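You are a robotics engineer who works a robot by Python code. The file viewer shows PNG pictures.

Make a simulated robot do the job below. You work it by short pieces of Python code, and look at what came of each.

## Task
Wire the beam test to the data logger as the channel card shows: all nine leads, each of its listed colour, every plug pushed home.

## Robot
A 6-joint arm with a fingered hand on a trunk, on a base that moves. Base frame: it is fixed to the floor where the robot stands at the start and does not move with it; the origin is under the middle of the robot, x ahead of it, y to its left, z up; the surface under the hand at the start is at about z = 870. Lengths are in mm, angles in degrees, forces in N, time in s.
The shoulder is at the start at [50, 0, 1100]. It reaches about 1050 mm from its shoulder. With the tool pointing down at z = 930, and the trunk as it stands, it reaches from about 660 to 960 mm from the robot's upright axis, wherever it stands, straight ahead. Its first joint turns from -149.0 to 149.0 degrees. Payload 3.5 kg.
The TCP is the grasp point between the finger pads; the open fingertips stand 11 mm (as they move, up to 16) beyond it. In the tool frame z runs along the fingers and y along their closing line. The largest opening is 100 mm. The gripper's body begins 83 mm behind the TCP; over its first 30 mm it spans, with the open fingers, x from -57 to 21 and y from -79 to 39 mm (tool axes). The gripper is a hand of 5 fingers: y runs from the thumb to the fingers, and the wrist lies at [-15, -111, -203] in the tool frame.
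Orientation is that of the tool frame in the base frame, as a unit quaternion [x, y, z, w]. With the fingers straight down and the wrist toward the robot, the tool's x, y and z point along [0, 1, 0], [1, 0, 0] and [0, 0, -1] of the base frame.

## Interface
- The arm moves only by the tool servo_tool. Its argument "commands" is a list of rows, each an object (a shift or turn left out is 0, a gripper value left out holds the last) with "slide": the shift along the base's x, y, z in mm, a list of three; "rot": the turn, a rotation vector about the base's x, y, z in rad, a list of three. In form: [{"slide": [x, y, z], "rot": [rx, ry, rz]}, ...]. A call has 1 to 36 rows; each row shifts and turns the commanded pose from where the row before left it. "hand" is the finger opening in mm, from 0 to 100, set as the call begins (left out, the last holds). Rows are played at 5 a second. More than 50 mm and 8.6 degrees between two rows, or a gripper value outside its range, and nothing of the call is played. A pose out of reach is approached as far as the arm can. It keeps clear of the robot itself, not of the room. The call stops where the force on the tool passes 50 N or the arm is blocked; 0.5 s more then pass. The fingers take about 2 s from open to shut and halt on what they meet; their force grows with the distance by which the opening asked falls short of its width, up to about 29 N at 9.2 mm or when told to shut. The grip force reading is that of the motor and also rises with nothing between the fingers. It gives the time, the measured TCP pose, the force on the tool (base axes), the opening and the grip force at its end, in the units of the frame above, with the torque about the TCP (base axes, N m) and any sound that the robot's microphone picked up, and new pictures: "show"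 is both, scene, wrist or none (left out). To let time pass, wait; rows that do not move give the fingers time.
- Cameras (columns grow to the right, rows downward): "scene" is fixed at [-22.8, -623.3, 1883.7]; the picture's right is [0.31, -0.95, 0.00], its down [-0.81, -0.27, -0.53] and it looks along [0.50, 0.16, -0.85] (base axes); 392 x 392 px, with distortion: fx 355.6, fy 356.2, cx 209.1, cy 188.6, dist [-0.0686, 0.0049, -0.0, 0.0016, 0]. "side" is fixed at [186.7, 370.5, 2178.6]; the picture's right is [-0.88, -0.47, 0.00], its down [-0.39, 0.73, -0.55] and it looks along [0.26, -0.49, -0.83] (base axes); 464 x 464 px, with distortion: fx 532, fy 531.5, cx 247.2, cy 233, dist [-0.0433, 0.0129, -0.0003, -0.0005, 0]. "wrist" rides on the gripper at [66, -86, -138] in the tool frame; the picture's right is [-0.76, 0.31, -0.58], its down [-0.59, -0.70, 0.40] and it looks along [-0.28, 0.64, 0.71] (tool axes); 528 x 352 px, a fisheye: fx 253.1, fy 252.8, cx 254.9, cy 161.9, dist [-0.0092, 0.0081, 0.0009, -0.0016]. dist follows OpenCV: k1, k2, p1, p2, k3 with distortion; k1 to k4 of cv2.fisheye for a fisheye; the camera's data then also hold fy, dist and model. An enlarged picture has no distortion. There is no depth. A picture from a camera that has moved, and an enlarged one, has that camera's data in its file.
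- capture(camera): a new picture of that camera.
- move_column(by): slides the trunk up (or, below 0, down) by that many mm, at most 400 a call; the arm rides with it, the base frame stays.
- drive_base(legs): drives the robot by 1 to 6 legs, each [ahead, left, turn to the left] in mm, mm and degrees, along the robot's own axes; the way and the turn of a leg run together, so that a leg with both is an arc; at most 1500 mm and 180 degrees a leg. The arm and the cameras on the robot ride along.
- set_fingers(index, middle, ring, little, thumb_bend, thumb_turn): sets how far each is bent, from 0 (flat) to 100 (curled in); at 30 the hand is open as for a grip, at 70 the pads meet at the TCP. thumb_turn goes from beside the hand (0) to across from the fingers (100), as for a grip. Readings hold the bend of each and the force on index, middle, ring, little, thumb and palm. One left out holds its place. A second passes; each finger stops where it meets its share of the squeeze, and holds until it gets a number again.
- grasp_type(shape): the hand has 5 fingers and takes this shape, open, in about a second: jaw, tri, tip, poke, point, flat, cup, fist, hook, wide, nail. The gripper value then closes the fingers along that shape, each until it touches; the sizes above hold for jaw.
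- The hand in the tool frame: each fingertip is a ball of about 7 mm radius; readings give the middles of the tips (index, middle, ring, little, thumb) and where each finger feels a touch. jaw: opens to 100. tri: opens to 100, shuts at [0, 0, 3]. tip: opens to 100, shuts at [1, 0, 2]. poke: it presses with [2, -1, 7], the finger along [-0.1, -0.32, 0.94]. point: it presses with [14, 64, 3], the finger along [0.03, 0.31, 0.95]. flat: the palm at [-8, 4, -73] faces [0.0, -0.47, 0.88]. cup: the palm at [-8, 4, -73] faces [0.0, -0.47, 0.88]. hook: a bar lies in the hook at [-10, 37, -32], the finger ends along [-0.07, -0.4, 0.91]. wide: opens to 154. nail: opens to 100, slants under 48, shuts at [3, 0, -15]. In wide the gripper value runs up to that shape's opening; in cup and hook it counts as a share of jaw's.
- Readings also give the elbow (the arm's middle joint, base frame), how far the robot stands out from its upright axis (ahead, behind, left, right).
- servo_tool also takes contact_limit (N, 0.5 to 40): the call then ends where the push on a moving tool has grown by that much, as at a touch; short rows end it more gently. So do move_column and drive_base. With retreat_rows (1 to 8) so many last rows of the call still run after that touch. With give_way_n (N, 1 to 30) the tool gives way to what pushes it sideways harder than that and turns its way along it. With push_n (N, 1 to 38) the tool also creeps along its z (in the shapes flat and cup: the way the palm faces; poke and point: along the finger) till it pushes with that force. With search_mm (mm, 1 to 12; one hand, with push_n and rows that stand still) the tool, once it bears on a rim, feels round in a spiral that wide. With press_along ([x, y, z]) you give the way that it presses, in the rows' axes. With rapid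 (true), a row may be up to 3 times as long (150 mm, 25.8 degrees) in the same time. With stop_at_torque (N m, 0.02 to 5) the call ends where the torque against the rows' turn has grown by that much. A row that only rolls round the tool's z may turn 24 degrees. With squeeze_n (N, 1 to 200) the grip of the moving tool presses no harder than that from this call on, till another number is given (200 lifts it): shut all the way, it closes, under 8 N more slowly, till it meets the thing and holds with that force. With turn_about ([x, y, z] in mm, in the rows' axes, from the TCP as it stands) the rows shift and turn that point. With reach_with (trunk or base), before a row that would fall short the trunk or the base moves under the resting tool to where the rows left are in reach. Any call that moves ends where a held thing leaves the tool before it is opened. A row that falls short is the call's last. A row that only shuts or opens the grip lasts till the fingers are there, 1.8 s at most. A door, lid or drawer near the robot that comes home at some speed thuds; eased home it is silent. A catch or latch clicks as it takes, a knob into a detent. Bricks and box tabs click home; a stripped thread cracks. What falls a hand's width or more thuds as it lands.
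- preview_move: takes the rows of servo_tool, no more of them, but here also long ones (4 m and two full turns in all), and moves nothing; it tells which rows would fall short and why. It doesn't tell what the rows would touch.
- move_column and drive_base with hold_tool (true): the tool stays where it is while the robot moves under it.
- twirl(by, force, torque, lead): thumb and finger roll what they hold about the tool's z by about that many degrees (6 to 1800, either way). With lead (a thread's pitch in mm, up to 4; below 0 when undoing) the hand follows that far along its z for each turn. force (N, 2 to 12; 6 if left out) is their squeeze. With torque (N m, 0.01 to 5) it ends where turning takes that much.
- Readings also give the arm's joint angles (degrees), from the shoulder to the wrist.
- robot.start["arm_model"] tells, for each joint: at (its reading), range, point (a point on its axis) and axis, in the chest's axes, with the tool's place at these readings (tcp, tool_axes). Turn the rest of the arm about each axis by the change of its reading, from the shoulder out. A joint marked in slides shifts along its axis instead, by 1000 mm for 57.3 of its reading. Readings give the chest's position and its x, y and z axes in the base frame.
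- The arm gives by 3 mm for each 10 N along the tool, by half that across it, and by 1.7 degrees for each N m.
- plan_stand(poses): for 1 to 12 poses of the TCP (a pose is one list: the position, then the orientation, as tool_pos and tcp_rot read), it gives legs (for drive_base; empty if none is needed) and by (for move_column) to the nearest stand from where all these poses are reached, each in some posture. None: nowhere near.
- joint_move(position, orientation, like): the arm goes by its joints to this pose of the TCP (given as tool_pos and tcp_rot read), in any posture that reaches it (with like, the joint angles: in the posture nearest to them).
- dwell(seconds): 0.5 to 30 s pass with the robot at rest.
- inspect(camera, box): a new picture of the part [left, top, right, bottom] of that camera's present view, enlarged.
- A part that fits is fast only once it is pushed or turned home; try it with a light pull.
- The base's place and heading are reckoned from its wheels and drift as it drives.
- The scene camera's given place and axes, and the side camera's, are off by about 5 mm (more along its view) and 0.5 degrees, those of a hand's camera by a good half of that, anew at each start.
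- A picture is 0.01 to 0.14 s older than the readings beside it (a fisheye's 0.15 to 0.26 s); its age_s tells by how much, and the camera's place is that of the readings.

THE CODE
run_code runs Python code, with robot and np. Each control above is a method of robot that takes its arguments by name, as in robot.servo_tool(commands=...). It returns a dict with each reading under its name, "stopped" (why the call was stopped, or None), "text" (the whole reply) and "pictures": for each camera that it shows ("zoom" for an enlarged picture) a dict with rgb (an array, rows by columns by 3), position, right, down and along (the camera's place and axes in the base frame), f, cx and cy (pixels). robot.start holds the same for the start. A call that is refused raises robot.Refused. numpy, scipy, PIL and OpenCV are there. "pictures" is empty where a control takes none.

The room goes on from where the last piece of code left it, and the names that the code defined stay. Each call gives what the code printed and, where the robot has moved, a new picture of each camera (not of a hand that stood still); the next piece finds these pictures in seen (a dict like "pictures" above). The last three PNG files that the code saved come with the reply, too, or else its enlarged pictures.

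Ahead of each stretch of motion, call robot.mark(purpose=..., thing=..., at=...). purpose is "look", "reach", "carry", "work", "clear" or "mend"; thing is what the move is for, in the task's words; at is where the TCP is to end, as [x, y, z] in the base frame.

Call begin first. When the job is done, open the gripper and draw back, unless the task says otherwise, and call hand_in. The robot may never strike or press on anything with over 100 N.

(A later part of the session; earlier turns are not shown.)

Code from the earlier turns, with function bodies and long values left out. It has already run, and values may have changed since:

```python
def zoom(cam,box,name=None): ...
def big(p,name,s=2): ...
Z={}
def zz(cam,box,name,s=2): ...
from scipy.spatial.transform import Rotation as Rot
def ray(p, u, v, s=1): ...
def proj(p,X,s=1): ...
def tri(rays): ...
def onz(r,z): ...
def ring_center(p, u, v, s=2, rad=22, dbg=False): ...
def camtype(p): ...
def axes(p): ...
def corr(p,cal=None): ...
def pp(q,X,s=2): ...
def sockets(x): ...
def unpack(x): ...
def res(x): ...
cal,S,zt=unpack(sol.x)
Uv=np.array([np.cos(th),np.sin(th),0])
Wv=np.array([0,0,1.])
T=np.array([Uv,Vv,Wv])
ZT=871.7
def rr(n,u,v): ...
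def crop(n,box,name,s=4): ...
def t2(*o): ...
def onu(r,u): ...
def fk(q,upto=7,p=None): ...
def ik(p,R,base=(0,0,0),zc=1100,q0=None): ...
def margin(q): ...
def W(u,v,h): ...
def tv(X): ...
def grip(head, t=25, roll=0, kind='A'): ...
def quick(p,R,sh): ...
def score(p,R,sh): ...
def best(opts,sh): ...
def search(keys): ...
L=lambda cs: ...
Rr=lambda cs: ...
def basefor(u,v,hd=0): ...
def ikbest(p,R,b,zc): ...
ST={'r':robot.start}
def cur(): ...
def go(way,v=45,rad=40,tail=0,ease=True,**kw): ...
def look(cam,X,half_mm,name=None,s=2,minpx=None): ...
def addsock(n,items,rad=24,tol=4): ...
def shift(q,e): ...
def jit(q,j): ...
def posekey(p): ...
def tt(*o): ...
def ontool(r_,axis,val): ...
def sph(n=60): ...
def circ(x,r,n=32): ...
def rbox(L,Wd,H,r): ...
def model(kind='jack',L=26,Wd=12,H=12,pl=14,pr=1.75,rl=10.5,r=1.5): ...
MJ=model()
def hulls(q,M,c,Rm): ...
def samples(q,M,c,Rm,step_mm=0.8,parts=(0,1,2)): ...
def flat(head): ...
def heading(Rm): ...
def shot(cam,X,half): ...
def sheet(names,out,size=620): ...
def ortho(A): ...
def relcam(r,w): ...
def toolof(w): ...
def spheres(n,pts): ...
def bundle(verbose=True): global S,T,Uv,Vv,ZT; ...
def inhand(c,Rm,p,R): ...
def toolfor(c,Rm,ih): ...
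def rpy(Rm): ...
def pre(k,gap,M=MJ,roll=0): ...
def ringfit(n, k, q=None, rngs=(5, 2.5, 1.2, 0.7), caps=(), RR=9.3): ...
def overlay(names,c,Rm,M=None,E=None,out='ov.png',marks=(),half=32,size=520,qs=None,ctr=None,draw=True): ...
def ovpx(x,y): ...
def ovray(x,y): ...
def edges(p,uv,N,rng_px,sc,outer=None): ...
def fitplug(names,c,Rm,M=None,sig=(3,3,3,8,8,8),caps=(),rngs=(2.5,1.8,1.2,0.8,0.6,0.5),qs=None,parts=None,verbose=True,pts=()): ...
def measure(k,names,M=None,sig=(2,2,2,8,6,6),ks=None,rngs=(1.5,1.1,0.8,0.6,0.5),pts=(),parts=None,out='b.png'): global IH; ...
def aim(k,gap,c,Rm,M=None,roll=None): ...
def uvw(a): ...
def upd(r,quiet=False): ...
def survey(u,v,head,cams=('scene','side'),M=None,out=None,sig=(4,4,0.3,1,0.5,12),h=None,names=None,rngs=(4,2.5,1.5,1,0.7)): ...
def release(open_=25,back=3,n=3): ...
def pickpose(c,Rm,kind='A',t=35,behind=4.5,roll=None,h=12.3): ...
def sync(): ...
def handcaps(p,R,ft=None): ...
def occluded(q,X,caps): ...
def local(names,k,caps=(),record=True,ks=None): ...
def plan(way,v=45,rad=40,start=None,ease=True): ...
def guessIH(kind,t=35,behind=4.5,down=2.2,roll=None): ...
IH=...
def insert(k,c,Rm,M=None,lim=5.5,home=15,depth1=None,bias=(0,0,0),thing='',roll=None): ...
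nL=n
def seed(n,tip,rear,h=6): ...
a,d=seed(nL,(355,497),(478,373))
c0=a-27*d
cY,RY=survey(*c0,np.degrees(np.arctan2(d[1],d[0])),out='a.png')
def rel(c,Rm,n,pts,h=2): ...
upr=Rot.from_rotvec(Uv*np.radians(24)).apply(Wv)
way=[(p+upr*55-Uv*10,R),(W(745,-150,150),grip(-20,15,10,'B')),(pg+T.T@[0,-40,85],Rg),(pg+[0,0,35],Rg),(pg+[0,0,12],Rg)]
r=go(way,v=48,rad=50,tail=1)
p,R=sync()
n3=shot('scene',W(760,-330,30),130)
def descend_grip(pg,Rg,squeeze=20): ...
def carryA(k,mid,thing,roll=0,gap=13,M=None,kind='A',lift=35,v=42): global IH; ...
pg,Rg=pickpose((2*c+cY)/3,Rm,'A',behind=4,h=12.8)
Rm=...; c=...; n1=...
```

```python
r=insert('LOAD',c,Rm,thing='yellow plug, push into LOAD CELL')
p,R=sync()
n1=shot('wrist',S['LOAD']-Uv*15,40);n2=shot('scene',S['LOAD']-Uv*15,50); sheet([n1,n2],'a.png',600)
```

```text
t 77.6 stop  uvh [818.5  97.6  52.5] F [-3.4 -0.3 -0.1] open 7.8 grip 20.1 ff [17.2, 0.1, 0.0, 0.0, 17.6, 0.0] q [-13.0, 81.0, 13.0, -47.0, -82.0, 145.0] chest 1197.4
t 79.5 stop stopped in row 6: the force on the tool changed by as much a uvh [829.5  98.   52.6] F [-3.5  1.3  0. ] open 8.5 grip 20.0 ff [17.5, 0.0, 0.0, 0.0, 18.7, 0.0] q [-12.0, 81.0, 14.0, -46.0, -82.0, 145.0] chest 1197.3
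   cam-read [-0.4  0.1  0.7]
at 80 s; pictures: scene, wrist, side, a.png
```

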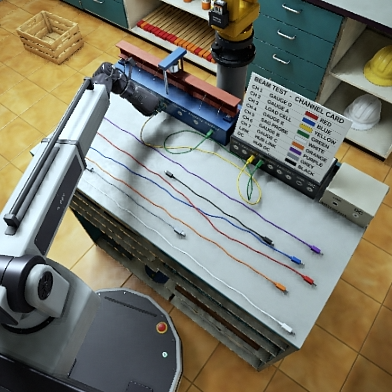

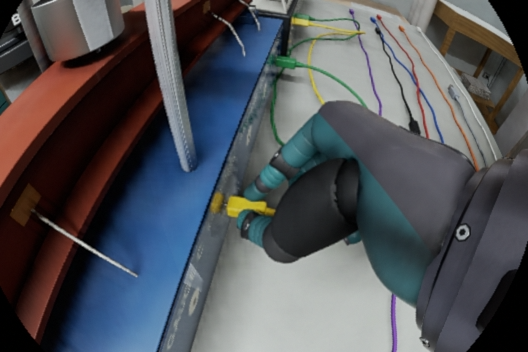

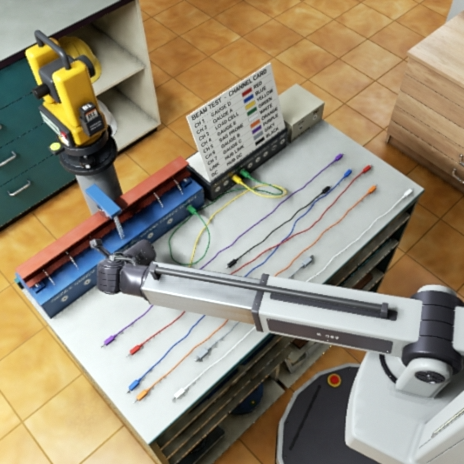

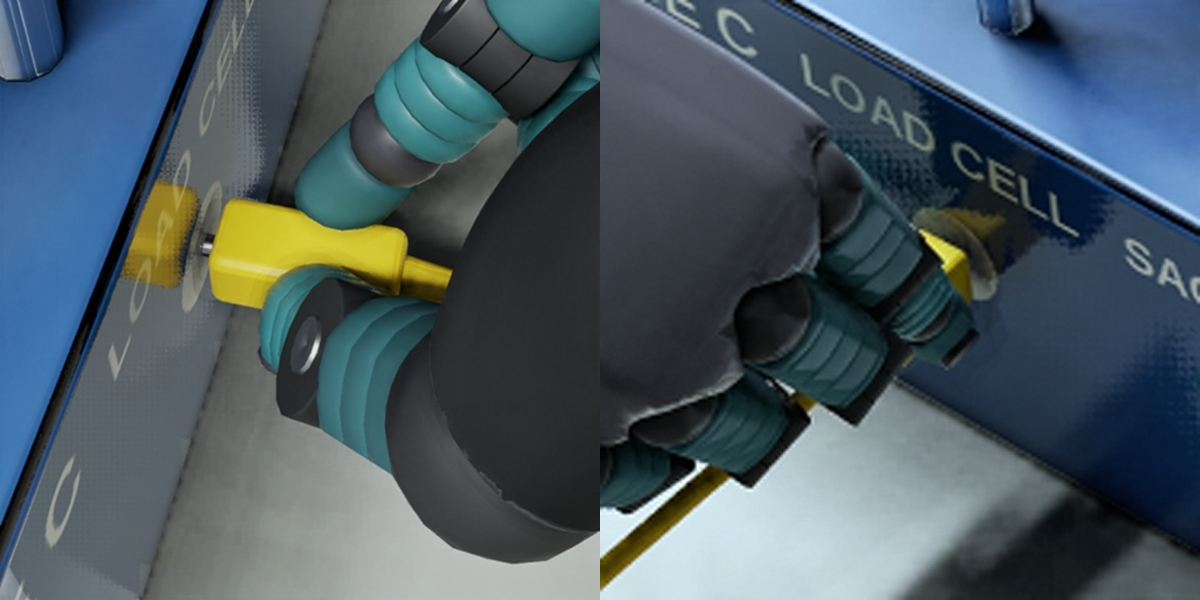

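```python
r=upd(robot.servo_tool(commands=[{'slide':uvw([2.2,0,0])}]*4,contact_limit=24))
p,R=sync()
n1=shot('wrist',S['LOAD']-Uv*15,40);n2=shot('scene',S['LOAD']-Uv*15,50); sheet([n1,n2],'a.png',600)
```

```text
t 80.7 stop  uvh [832.   97.5  53.4] F [-15.6   2.9  -0.2] open 8.3 grip 19.9 ff [16.3, 0.1, 0.1, 0.1, 19.9, 0.0] q [-12.0, 81.0, 14.0, -47.0, -82.0, 145.0] chest 1197.2
   cam-read [-0.5  1.   0.3]
at 81 s; pictures: scene, wrist, side, a.png
```

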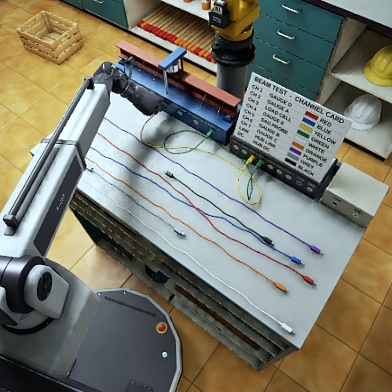

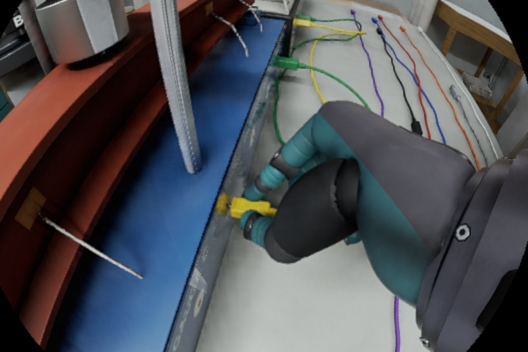

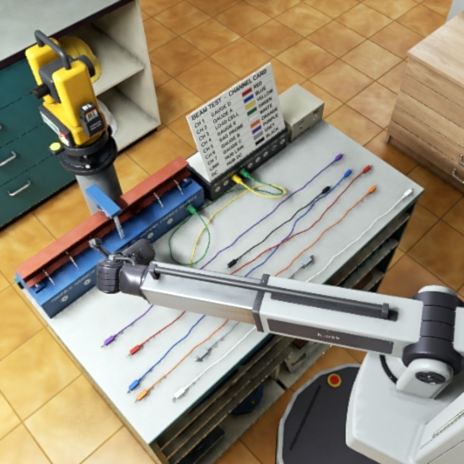

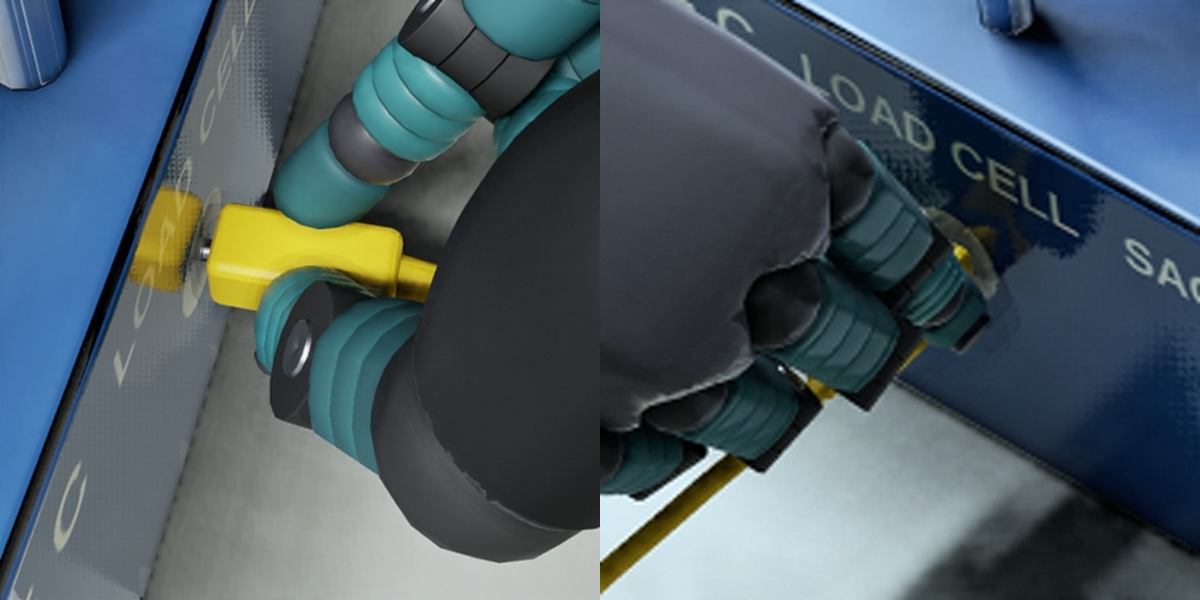

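```python
print(ST['r']['text'])
n1=shot('wrist',S['LOAD']-Uv*18,32)
qs={n1:corr(Z[n1])}
c2,Rm2,_=fitplug([n1],S['LOAD']-Uv*15.5,flat(0)@Rot.from_euler('x',-4,degrees=True).as_matrix(),sig=(2,1.5,0.7,8,4,4),caps=handcaps(p,R),parts={n1:(0,2)},rngs=(2,1.2,0.8,0.5))
print(T@(c2-S['LOAD']),rpy(Rm2),inhand(c2,Rm2,p,R)[0]); overlay([n1],c2,Rm2,out='a.png',size=800,half=28)
```

```text
time_s: 80.7
tool_pos: [821.2, -165.2, 923.4]
tcp_rot: [0.935, -0.197, 0.294, 0.034]
force: [-13.9, 7.6, -0.2]
moment: [0.05, 0.0, -0.12]
opening: 8.3
gripper_force: 19.9
shape: tip
bend: [65.0, 100.0, 100.0, 100.0, 69.0, 100.0]
finger forces: [16.3, 0.1, 0.1, 0.1, 19.9, 0.0]
fingertips: [[0.1, 12.4, 2.7], [-7.9, -15.9, -48.5], [-22.4, -19.1, -55.1], [-31.5, -17.6, -63.5], [-4.8, -6.9, 1.2]]
touch: [[-0.9, 9.4, 2.8], -, -, -, [-3.6, -2.5, 0.9]]
joint angles: [-12.2, 81.2, 0.0, 13.9, -46.8, -81.6, 145.0]
elbow: [648.8, -41.4, 1103.9]
joints allow a turn about the tool's z of: [40.0, -110.0]
trunk travel left (down, up): [-693.0, 17.0]
robot x, y, heading: [5.6, -172.3, -0.1]
stands out: [847.0, 310.0, 310.0, 310.0]
chest position: [-3.4, -171.6, 1197.2]
chest axes: [[1.0, 0.0, 0.0017], [0.0, 1.0, -0.0016], [-0.0017, 0.0016, 1.0]]
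  fit [64] med 0.12 dx [ 0.62 -2.11  0.26] [-2.8  0.6  3.8]
[-14.88  -2.08   0.41] [ 3.7 -0.9 -6.8] [-2.86  3.74  7.49]
at 81 s; pictures: a.png
```

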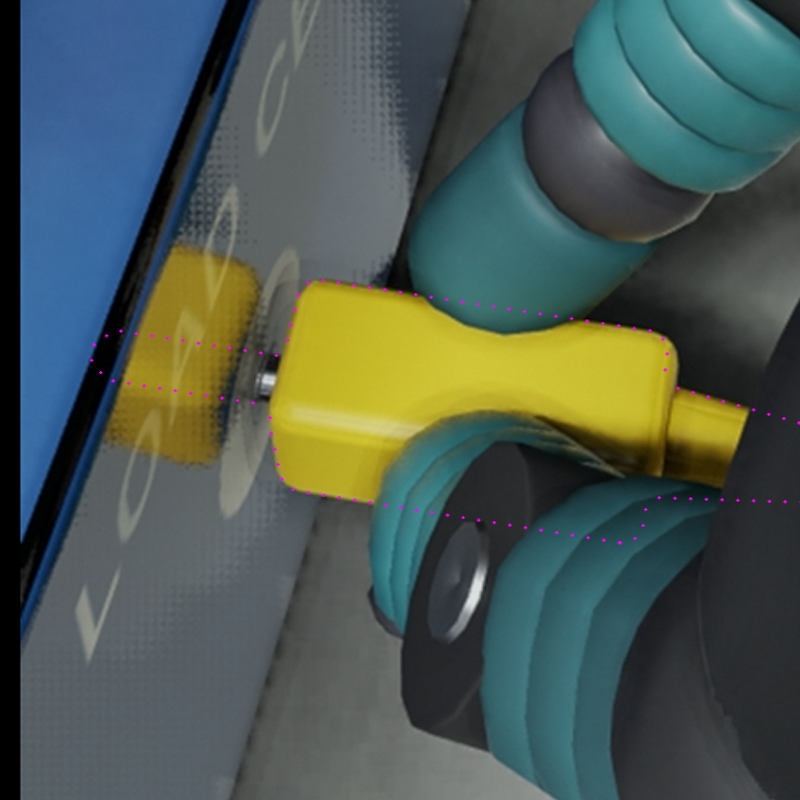

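```python
r=upd(robot.servo_tool(commands=[{'slide':uvw([0.5,2.0,-0.8])},{'slide':uvw([1.5,0.3,0])},{'slide':uvw([1.5,0,0])},{'slide':uvw([1.5,0,0])}],contact_limit=12,squeeze_n=29))
print(r['text'])
p,R=sync()
n1=shot('wrist',S['LOAD']-Uv*15,40);n2=shot('scene',S['LOAD']-Uv*15,50); sheet([n1,n2],'a.png',600)
```

```text
t 81.8 stop  uvh [836.   99.6  52.7] F [-20.6  -1.6   2.1] open 8.9 grip 28.8 ff [26.6, 0.0, 0.0, 0.1, 26.3, 0.0] q [-12.0, 81.0, 14.0, -47.0, -82.0, 145.0] chest 1196.9
  >> heard: snap
time_s: 81.8
tool_pos: [825.7, -164.5, 922.7]
tcp_rot: [0.934, -0.2, 0.293, 0.036]
force: [-20.1, 4.9, 2.1]
moment: [-0.02, 0.06, -0.26]
opening: 8.9
gripper_force: 28.8
shape: tip
bend: [64.0, 100.0, 100.0, 100.0, 69.0, 100.0]
finger forces: [26.6, 0.0, 0.0, 0.1, 26.3, 0.0]
fingertips: [[0.5, 14.2, 2.9], [-7.9, -15.9, -48.5], [-22.4, -19.1, -55.1], [-31.5, -17.6, -63.5], [-6.0, -4.6, 0.6]]
touch: [[-0.5, 11.5, 3.4], -, -, -, [-6.0, 1.0, 0.7]]
joint angles: [-12.2, 81.2, 0.0, 14.2, -46.8, -81.9, 145.1]
elbow: [655.2, -41.9, 1101.6]
joints allow a turn about the tool's z of: [40.0, -110.0]
trunk travel left (down, up): [-693.0, 17.0]
robot x, y, heading: [5.6, -172.4, -0.1]
stands out: [852.0, 310.0, 310.0, 310.0]
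chest position: [-3.0, -172.8, 1196.9]
chest axes: [[1.0, -0.0001, 0.0023], [0.0001, 1.0, -0.0014], [-0.0023, 0.0014, 1.0]]
heard: snap
   cam-read [-1.3  0.9  1. ]
at 82 s; pictures: scene, wrist, side, a.png
```

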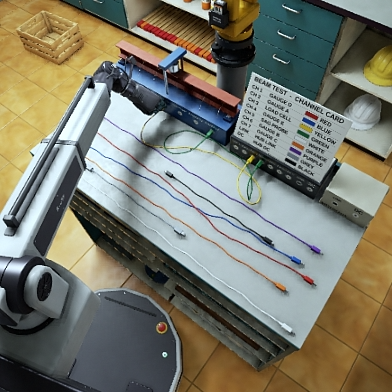

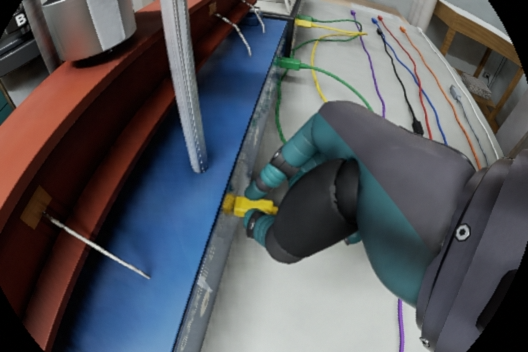

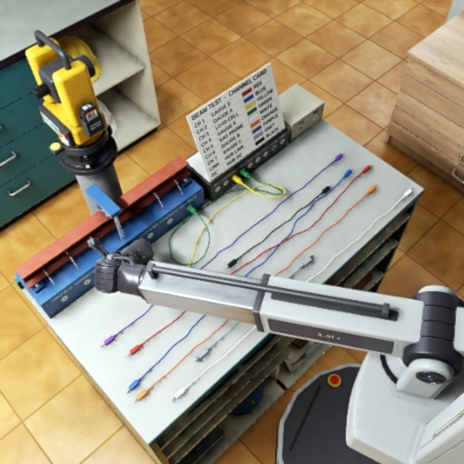

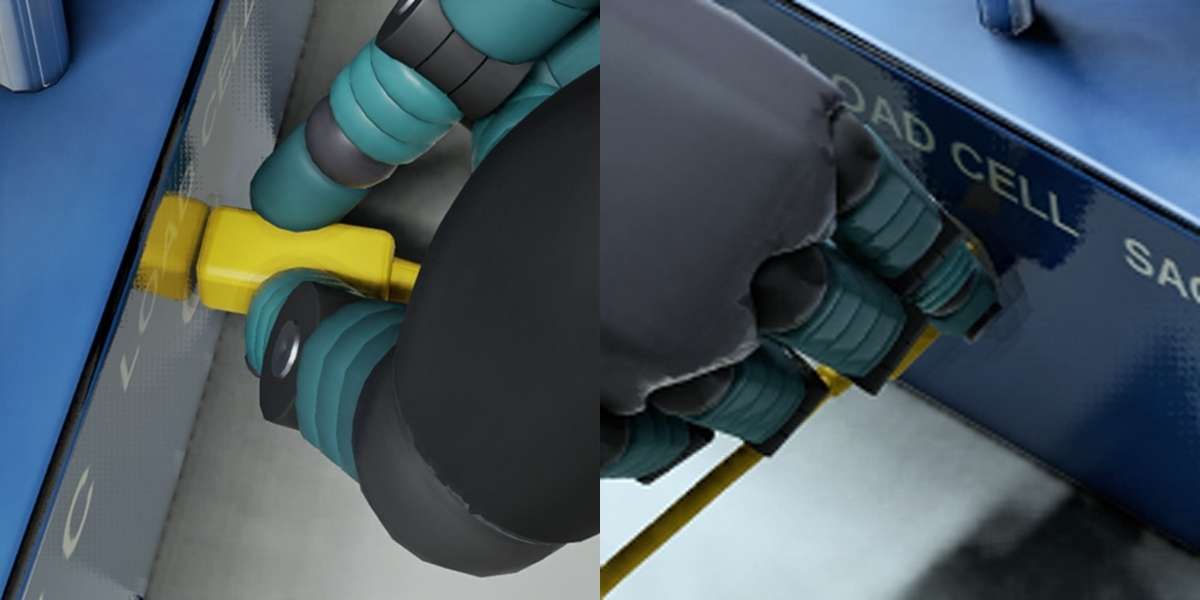

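```python
def reach(c,Rm,mid,thing,kind='A',up=None,behind=4,t=35,h=12.8,hand=None,M=None,hover=12,roll=None,out='a.png',v=46):
    p,R=cur(); pg,Rg=pickpose(c,Rm,kind,t=t,behind=behind,h=h,roll=roll)
    up=Wv*50-Uv*10 if up is None else up
    way=[(p+up,R)]+mid+[(pg+[0,0,hover+45],Rg),(pg+[0,0,hover],Rg)]
    rows=plan(way,v,50)
    if len(rows)<=36:
        tx=robot.preview_move(commands=rows)['text'].split('\n')[0]
        if 'every row' not in tx: print(robot.preview_move(commands=rows)['text']); return None
    robot.mark(purpose='reach',thing=thing,at=pg.tolist())
    r=go(way,v=v,rad=50,tail=1,**({} if hand is None else {'hand':hand})); sync()
    n1=shot('wrist',c,50)
    return survey(*tv(c)[:2],heading(Rm)[0],names=[n1],out=out,rngs=(3,2,1.2,0.8,0.6),M=M)
cP,RP=survey(689,293,91,cams=('side',),out='c.png')
r=release(24,5,3)
res_=reach(cP,RP,[(W(740,220,110),grip(55,35,3))],'purple lead, left plug')
n3=shot('scene',W(740,60,30),200); big(Z[n3],'b.png')
```

```text
fit [209] med 0.31 dx [ 2.    0.64 -0.02] [-2.5 -0.  -1.1]
plug [688.3 295.    6. ] [89.9  0.1 -2.5]
t 83.0 stop  uvh [837.9 101.   51.6] F [-0.6 -0.3  0. ] open 26.7 grip 0.1 ff [0.0, 0.0, 0.0, 0.1, 0.5, 0.0] q [-12.0, 81.0, 14.0, -47.0, -81.0, 145.0] chest 1197.5
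t 87.3 stop  uvh [687.4 287.9  23.3] F [-0.  -0.9  0.5] open 23.8 grip 0.1 ff [0.0, 0.1, 0.0, 0.1, 0.0, 0.1] q [-14.0, 76.0, 6.0, 9.0, -31.0, 40.0] chest 1197.6
   err [-0.3 -0.6 -1.5] [-0.4   0.3  -0.22]
   cam-read [0.4 0.1 2.8]
  fit [153] med 0.26 dx [-0.16 -1.09 -0.02] [-1.  -0.  -0.1]
plug [689.4 294.8   6. ] [89.8  0.  -1. ]
at 87 s; pictures: scene, wrist, side, c.png, a.png, b.png
```

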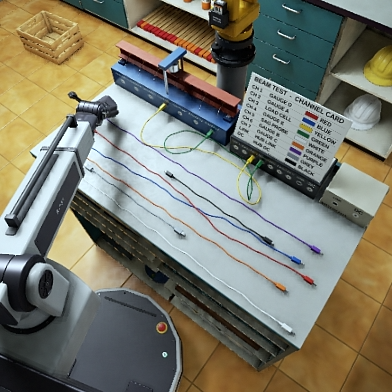

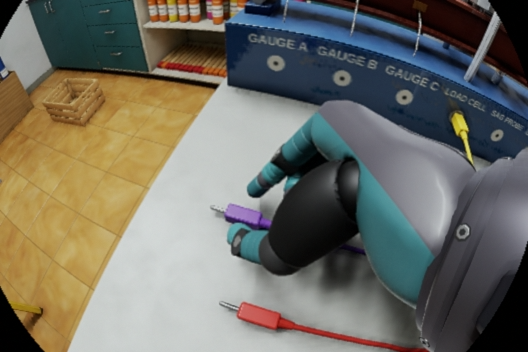

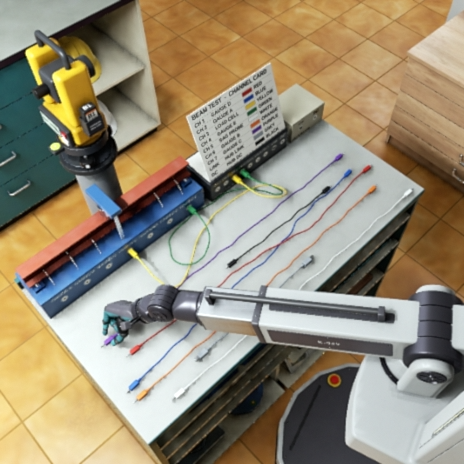

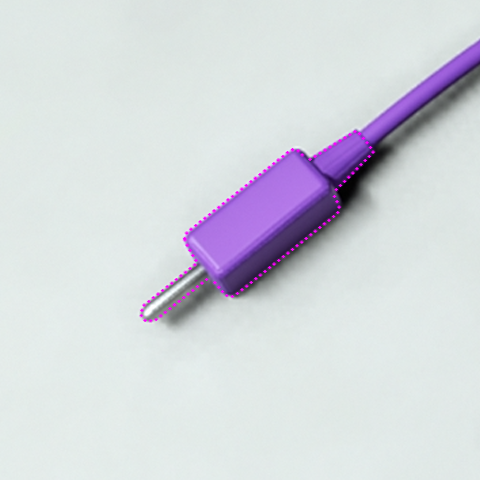

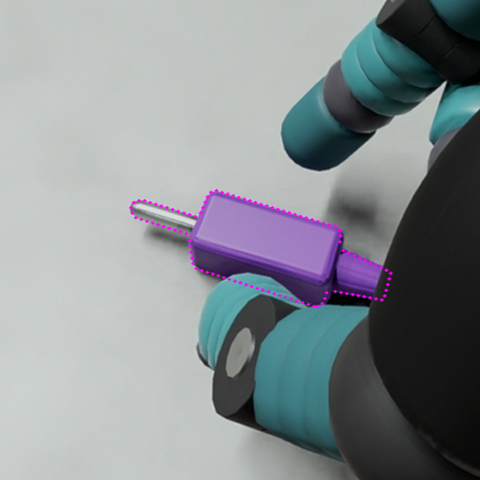

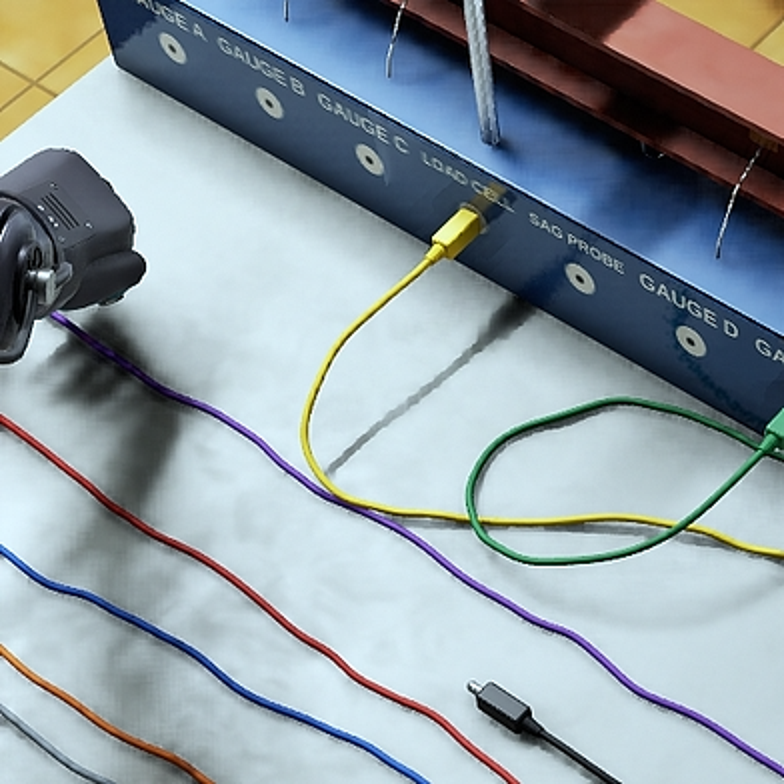

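```python
def pick(res_,c0,kind='A',behind=4,h=12.5,t=35,roll=None,squeeze=20):
    c,Rm=res_; pg,Rg=pickpose((2*c+c0)/3,Rm,kind,t=t,behind=behind,h=h,roll=roll)
    pg[2]+=0.5*(cur()[0][2]-ST['r']['raw'][2])
    return descend_grip(pg,Rg,squeeze)
def lookA(k,M=None,cams=('scene',),ks=None,parts=None,rngs=(3,2,1.3,0.9,0.6,0.5)):
    ns=[shot('wrist',S[k]-Uv*25,45)]+[shot(cm,S[k]-Uv*15,60) for cm in cams]; ST['ns']=ns
    return measure(k,ns,M=M,rngs=rngs,ks=None if ks is None else {ns[i]:v for i,v in ks.items()})
def guessIH(kind,t=35,behind=4.5,down=2.2,roll=None):
    ft=np.array(ST['r']['fingertips']); m=(ft[0]+ft[4])/2; roll=(3 if kind=='A' else -3) if roll is None else roll
    Rg=grip(0,t,roll,kind); Rp=Rg.T@flat(0); return m+Rp@np.array([behind,0,-down]),Rp
def carryA(k,mid,thing,roll=0,gap=13,M=None,kind='A',lift=35,v=42,behind=4,down=3):
    global IH
    M=M or MJ; p,R=cur(); IH=guessIH(kind,behind=behind,down=down)
    pe,Re=pre(k,gap,M=M,roll=roll)
    way=[(p+[0,0,lift],R)]+mid+[(pe-Uv*20+[0,0,10],Re),(pe,Re)]
    rows=plan(way+[(pe+Uv*(gap+20),Re)],48,50)[:36]; tx=robot.preview_move(commands=rows)['text']
    if 'every row' not in tx: print(tx); raise Exception('reach')
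    robot.mark(purpose='carry',thing=thing,at=pe.tolist())
    r=go(way,v=v,rad=50,tail=1); print(r.get('touch'),r['fingertips'][0],r['fingertips'][4])
    sync(); IH=guessIH(kind,behind=behind,down=down); return r
if pick(res_,cP):
    carryA('C',[(W(725,250,95),grip(50,35,3))],'purple lead, to GAUGE C')
    c,Rm=lookA('C')
```

```text
t 88.3 stop  uvh [689.3 289.5  13.4] F [-0.1 -0.3  0.5] open 23.8 grip 0.0 ff [0.0, 0.0, 0.0, 0.0, 0.0, 0.0] q [-14.0, 75.0, 7.0, 10.0, -29.0, 39.0] chest 1197.6
   err [ 0.9  1.1 -0.5] [ 0.21  0.08 -0.01]
t 90.8 stop  uvh [689.2 289.4  13.5] F [-0.6 -0.4 -0.3] open 17.5 grip 20.4 ff [16.3, 0.1, 0.0, 0.1, 16.3, 0.1] q [-14.0, 75.0, 7.0, 10.0, -29.0, 39.0] chest 1197.6
[[1.3, 13.0, 3.1], None, None, None, [0.9, 1.1, 0.3]] [0.0, 17.2, 2.8] [2.4, -3.9, 0.9]
t 95.0 stop  uvh [801.6 175.9  47.9] F [ 0.6  0.2 -0.4] open 16.9 grip 20.0 ff [15.6, 0.0, 0.0, 0.0, 15.6, 0.0] q [-19.0, 81.0, 14.0, -48.0, -82.0, 147.0] chest 1197.6
   err [-0.2 -0.  -1.6] [-0.32  0.17 -0.03]
[[3.2, 13.1, 2.7], None, None, None, [2.6, 1.0, 2.3]] [3.8, 15.8, 3.5] [1.4, -4.0, 0.6]
   cam-read [0.4 0.7 1. ]
  ring wr69 C [-0.84 -1.7 ] dr 0.33 72 1.08
  ring sc70 C [0.01 0.03] dr 0.22 72 0.11
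  fit [114, 53] med 0.2 dx [-2.5   0.97 -2.44] [-5.1 -1.7  9.5]
tip - socket [-14.45   6.82  -1.76] yaw/pitch/roll [ 9.6  1.2 -5.5] in hand [0.7 5.2 7.4] [22.7  0.7 22.4]
at 95 s; pictures: scene, wrist, side, b.png
```

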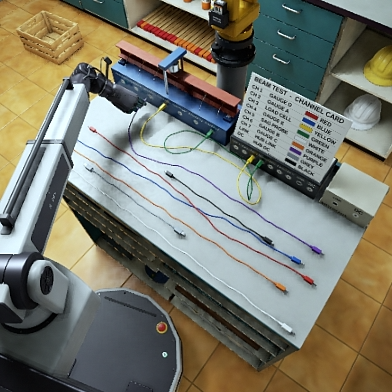

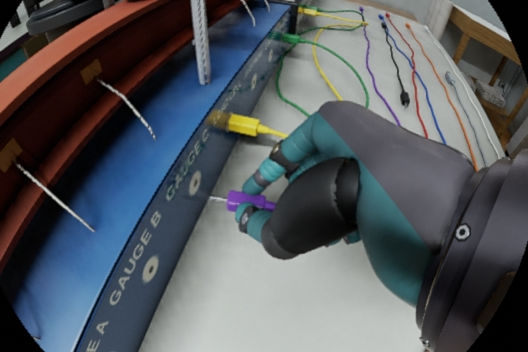

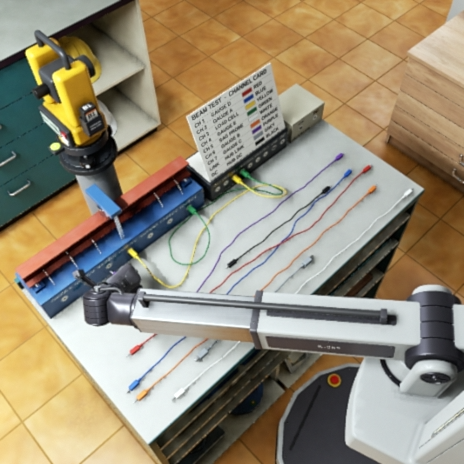

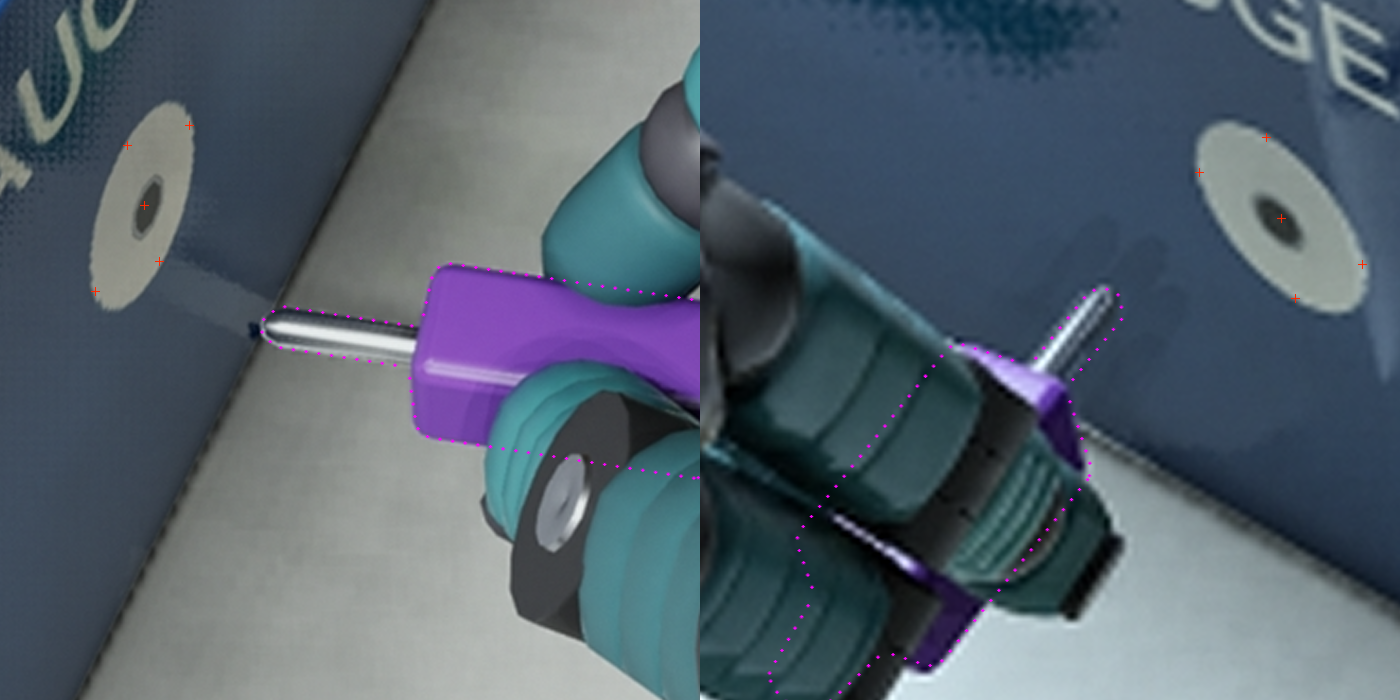

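```python
def insert(k,c,Rm,M=None,lim=5.5,home=20,depth1=None,bias=(0,0,0),thing='',roll=None,over=9.5,side=1.0):
    M=M or MJ; p,R=cur(); tip=c+Rm[:,0]*M['tip']; d=T@(S[k]-tip)+np.array(bias); depth1=depth1 or min(M['pl']*0.45,6.3)
    robot.mark(purpose='work',thing=thing or f'plug, push into {k}',at=(p+T.T@[d[0]+M['pl'],d[1],d[2]]).tolist())
    pa,Ra=aim(k,d[0],c,Rm,M,roll=roll); rv=Rot.from_matrix(Ra@R.T).as_rotvec(); s=pa-p+T.T@np.array(bias)
    a=max(d[0]-2,0); m=max(1,int(np.ceil(np.linalg.norm(s)/3)),int(np.ceil(np.degrees(np.linalg.norm(rv))/4)))
    rows=[{'slide':(s/m+Uv*a*0.35/m).tolist(),'rot':(rv/m).tolist()}]*m+[{'slide':(Uv*a*0.4).tolist()},{'slide':(Uv*a*0.25).tolist()}]
    rest=d[0]-a+depth1; n=int(np.ceil(rest/2.2)); rows+=[{'slide':(Uv*rest/n).tolist()}]*n
    r=upd(robot.servo_tool(commands=rows,contact_limit=lim)); F=T@np.array(r['force'])
    if r['stopped'] or -F[0]>lim-0.7: print('NOT IN'); return r
    return pushhome(M['pl']-depth1+over,home,side)
def pushhome(rest,home=20,side=1.0):
    F=T@np.array(ST['r']['force']); p,R=cur(); n=int(np.ceil(rest/2.6)); y=np.clip(F[1:]*0.5,-1.2,1.2)*(np.abs(F[1:])>1)
    rows=[{'slide':(Uv*rest/n+(T.T@np.r_[0,y] if i==0 else 0)-(R[:,1]*side/2 if i in(2,3) else 0)).tolist()} for i in range(n)]
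    return upd(robot.servo_tool(commands=rows,contact_limit=home,squeeze_n=29))
def seatcheck(k,cam='scene'):
    p,R=sync(); n1=shot('wrist',S[k]-Uv*15,40);n2=shot(cam,S[k]-Uv*15,50); sheet([n1,n2],'a.png',600); return n1,n2
r=insert('C',c,Rm,thing='purple plug, push into GAUGE C'); seatcheck('C')
```

```text
t 97.4 stop stopped in row 9: the force on the tool changed by as much a uvh [815.9 173.9  52. ] F [-2.5  1.5 -0.8] open 16.9 grip 20.3 ff [15.6, 0.0, 0.0, 0.0, 15.9, 0.0] q [-18.0, 82.0, 16.0, -46.0, -90.0, 152.0] chest 1197.6
NOT IN
   cam-read [-0.5  0.6  0.8]
at 97 s; pictures: scene, wrist, side, a.png
```

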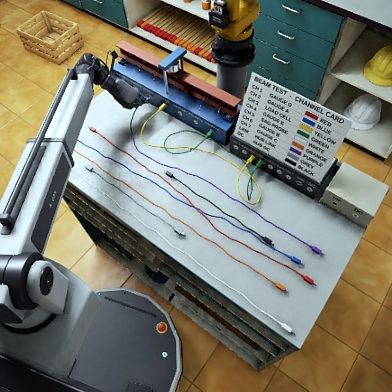

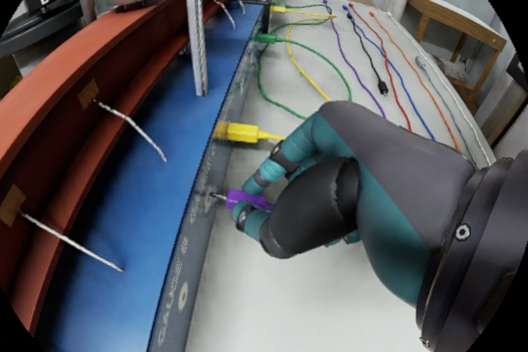

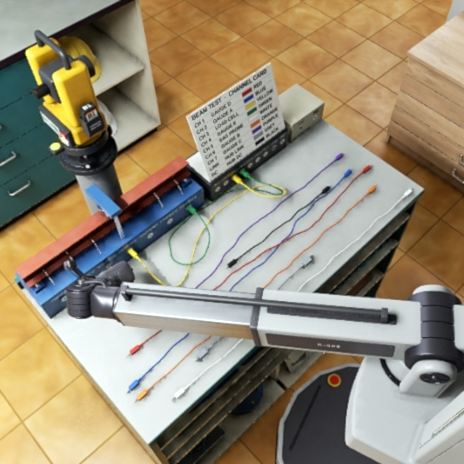

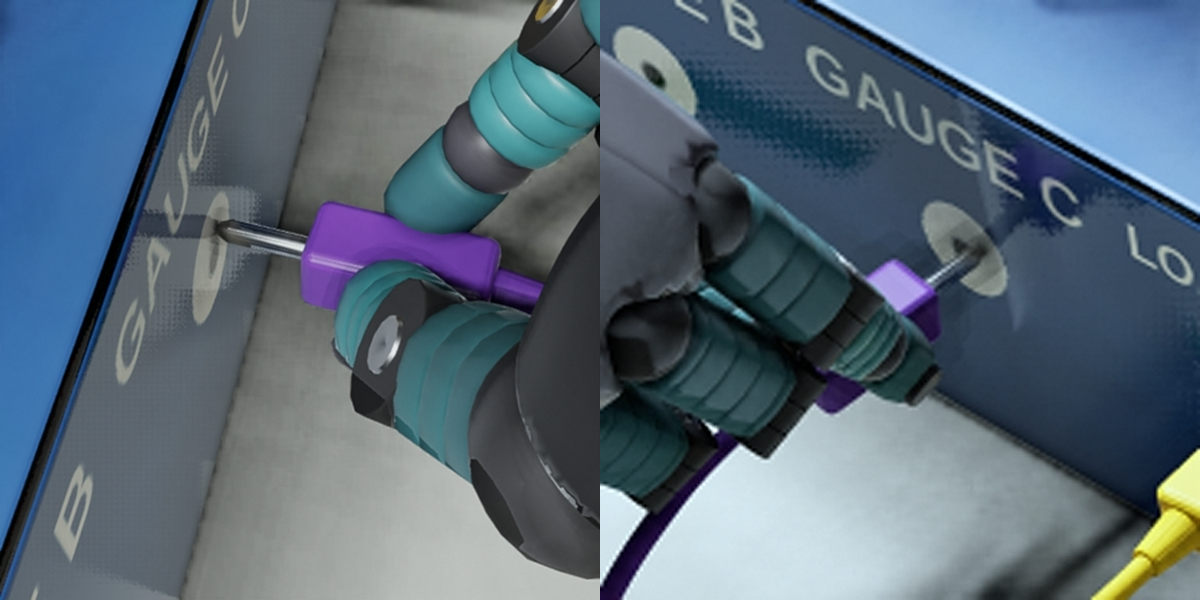

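```python
c,Rm=lookA('C',ks={0:['C'],1:['C']})
print(ST['r']['fingertips'])
```

```text
ring wr73 C [ 0.02 -0.96] dr 0.29 69 0.63
  ring sc74 C [0.03 0.06] dr 0.23 69 0.25
  fit [98, 84] med 0.38 dx [ 1.44 -0.65  0.37] [ 5.4  0.3 -6. ]
tip - socket [-0.39 -3.98  1.86] yaw/pitch/roll [-6.2 -0.  -0.1] in hand [2.2 5.6 7.9] [24.5  3.9 22.9]
[[4.3, 16.9, 2.8], [-7.2, -14.2, -49.4], [-23.3, -18.9, -55.0], [-32.3, -16.1, -64.2], [4.2, -4.1, 1.2]]
at 97 s; pictures: b.png
```

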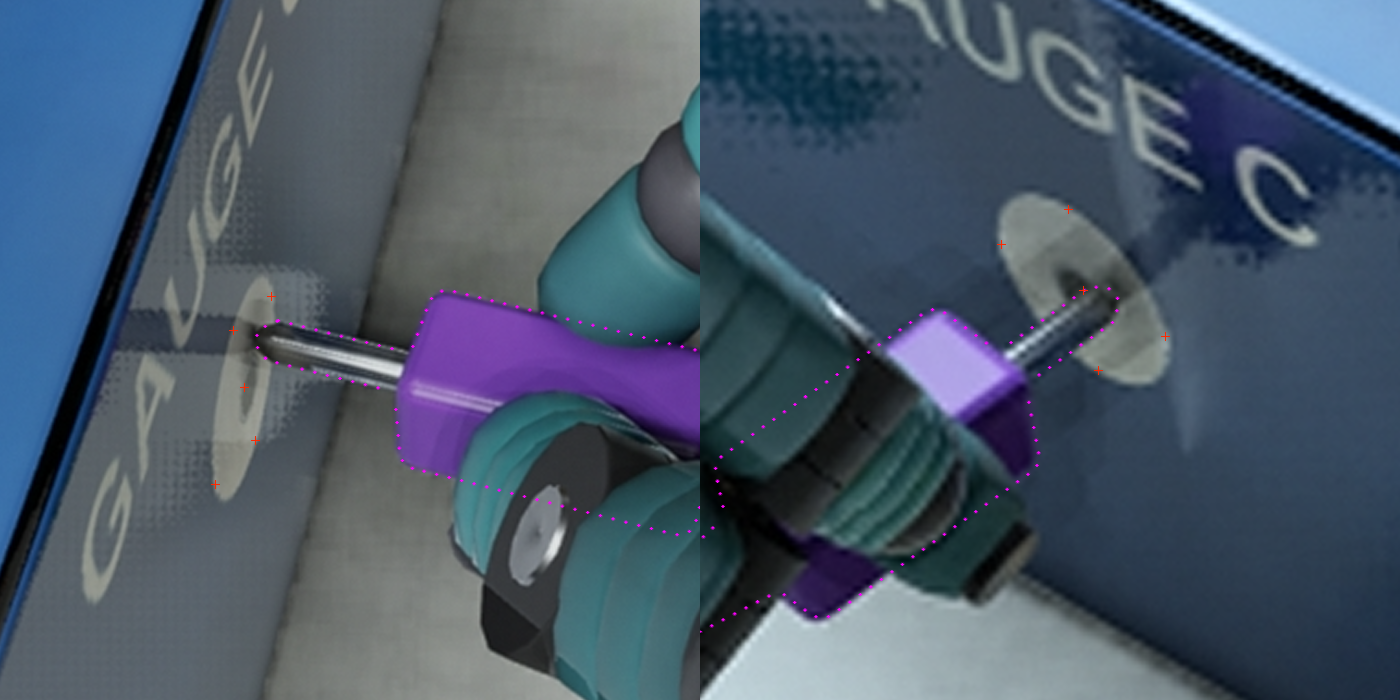

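```python
robot.mark(purpose='mend',thing='purple plug, line up with GAUGE C',at=(p-Uv*2).tolist())
p,R=cur(); pa,Ra=aim('C',2.5,c,Rm)
r=go([(p-Uv*2.5,R),(pa,Ra)],v=12,rad=2,tail=1); print(r['fingertips'][0],r['fingertips'][4]); sync()
c,Rm=lookA('C')
```

```text
t 98.9 stop  uvh [812.1 172.9  49.8] F [-0.8 -0.2 -0.3] open 16.2 grip 20.3 ff [15.7, 0.1, 0.0, 0.0, 15.6, 0.1] q [-18.0, 81.0, 15.0, -46.0, -85.0, 148.0] chest 1197.6
   err [-0.4 -2.1 -1.1] [ 0.2   0.06 -0.18]
[2.8, 17.0, 3.5] [5.9, -3.9, 1.6]
   cam-read [ 2.   0.9 -0.1]
  ring wr75 C [-0.68 -1.59] dr 0.22 69 1.18
  ring sc76 C [0.02 0.05] dr 0.23 71 0.1
  fit [97, 73] med 0.37 dx [0.42 0.96 1.47] [-0.6 -0.8 -9.4]
tip - socket [-0.8  -4.64  0.54] yaw/pitch/roll [-9.3  0.6 -0.5] in hand [3.3 4.5 6.9] [25.9  7.2 21.4]
at 99 s; pictures: scene, wrist, side, b.png
```

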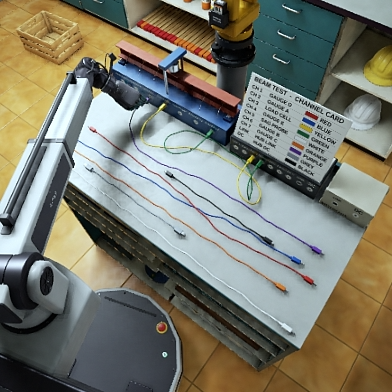

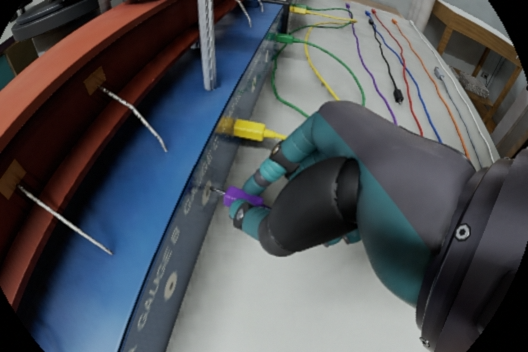

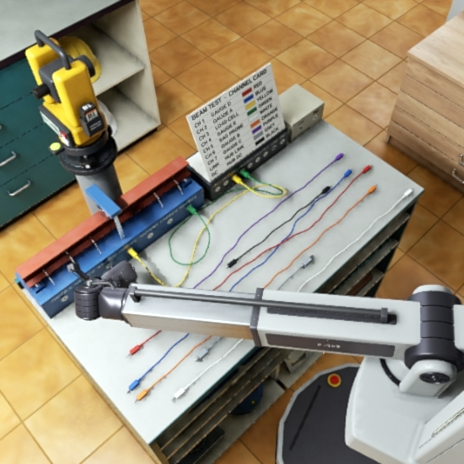

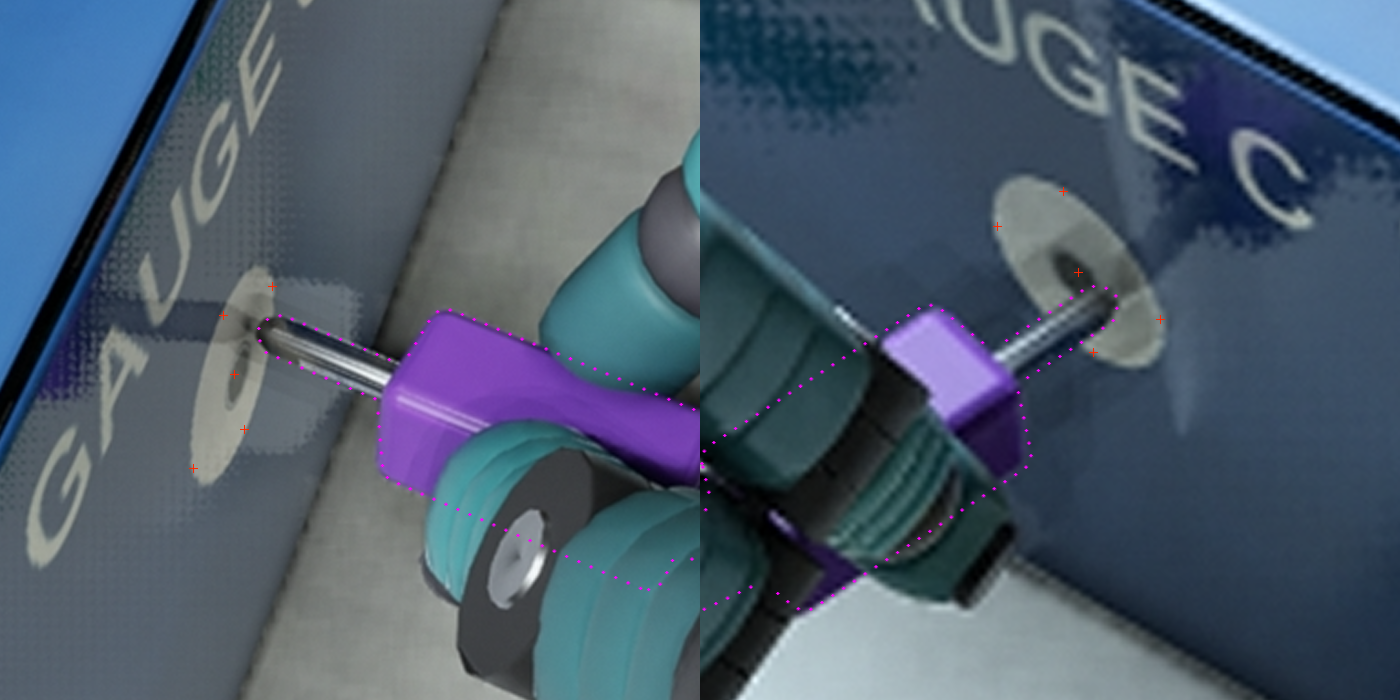

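```python
p,R=cur(); c_,Rm_=c,Rm
Rh=Rot.from_euler('z',4,degrees=True).as_matrix(); tip=c+Rm[:,0]*27
pa=S['C']-Uv*3+Rh@(p-tip); Ra=Rh@R
r=go([(pa,Ra)],v=12,tail=3,squeeze_n=10); print(r['fingertips'][0],r['fingertips'][4],r['bend']); sync()
c,Rm=lookA('C')
```

```text
t 100.6 stop  uvh [810.  177.7  48.2] F [-0.1 -0.1  0.1] open 16.2 grip 9.9 ff [7.2, 0.0, 0.0, 0.0, 7.0, 0.0] q [-18.0, 81.0, 14.0, -47.0, -82.0, 146.0] chest 1197.6
   err [-1.3  1.6 -1. ] [ 0.01 -0.61 -0.27]
[0.8, 16.2, 2.9] [2.4, -5.8, 1.5] [64.0, 100.0, 100.0, 100.0, 71.0, 100.0]
   cam-read [1.4 0.1 1.3]
  ring wr77 C [-0.87 -0.37] dr 0.3 72 0.54
  ring sc78 C [0.01 0.05] dr 0.21 72 0.8
  fit [100, 49] med 0.32 dx [-1.66 -1.29 -2.37] [-0.4  2.4 -0.7]
tip - socket [-4.73  0.07 -2.87] yaw/pitch/roll [-6.3 -1.3 -0.7] in hand [0.5 5.8 7.9] [22.5  8.9 23.3]
at 101 s; pictures: scene, wrist, side, b.png
```

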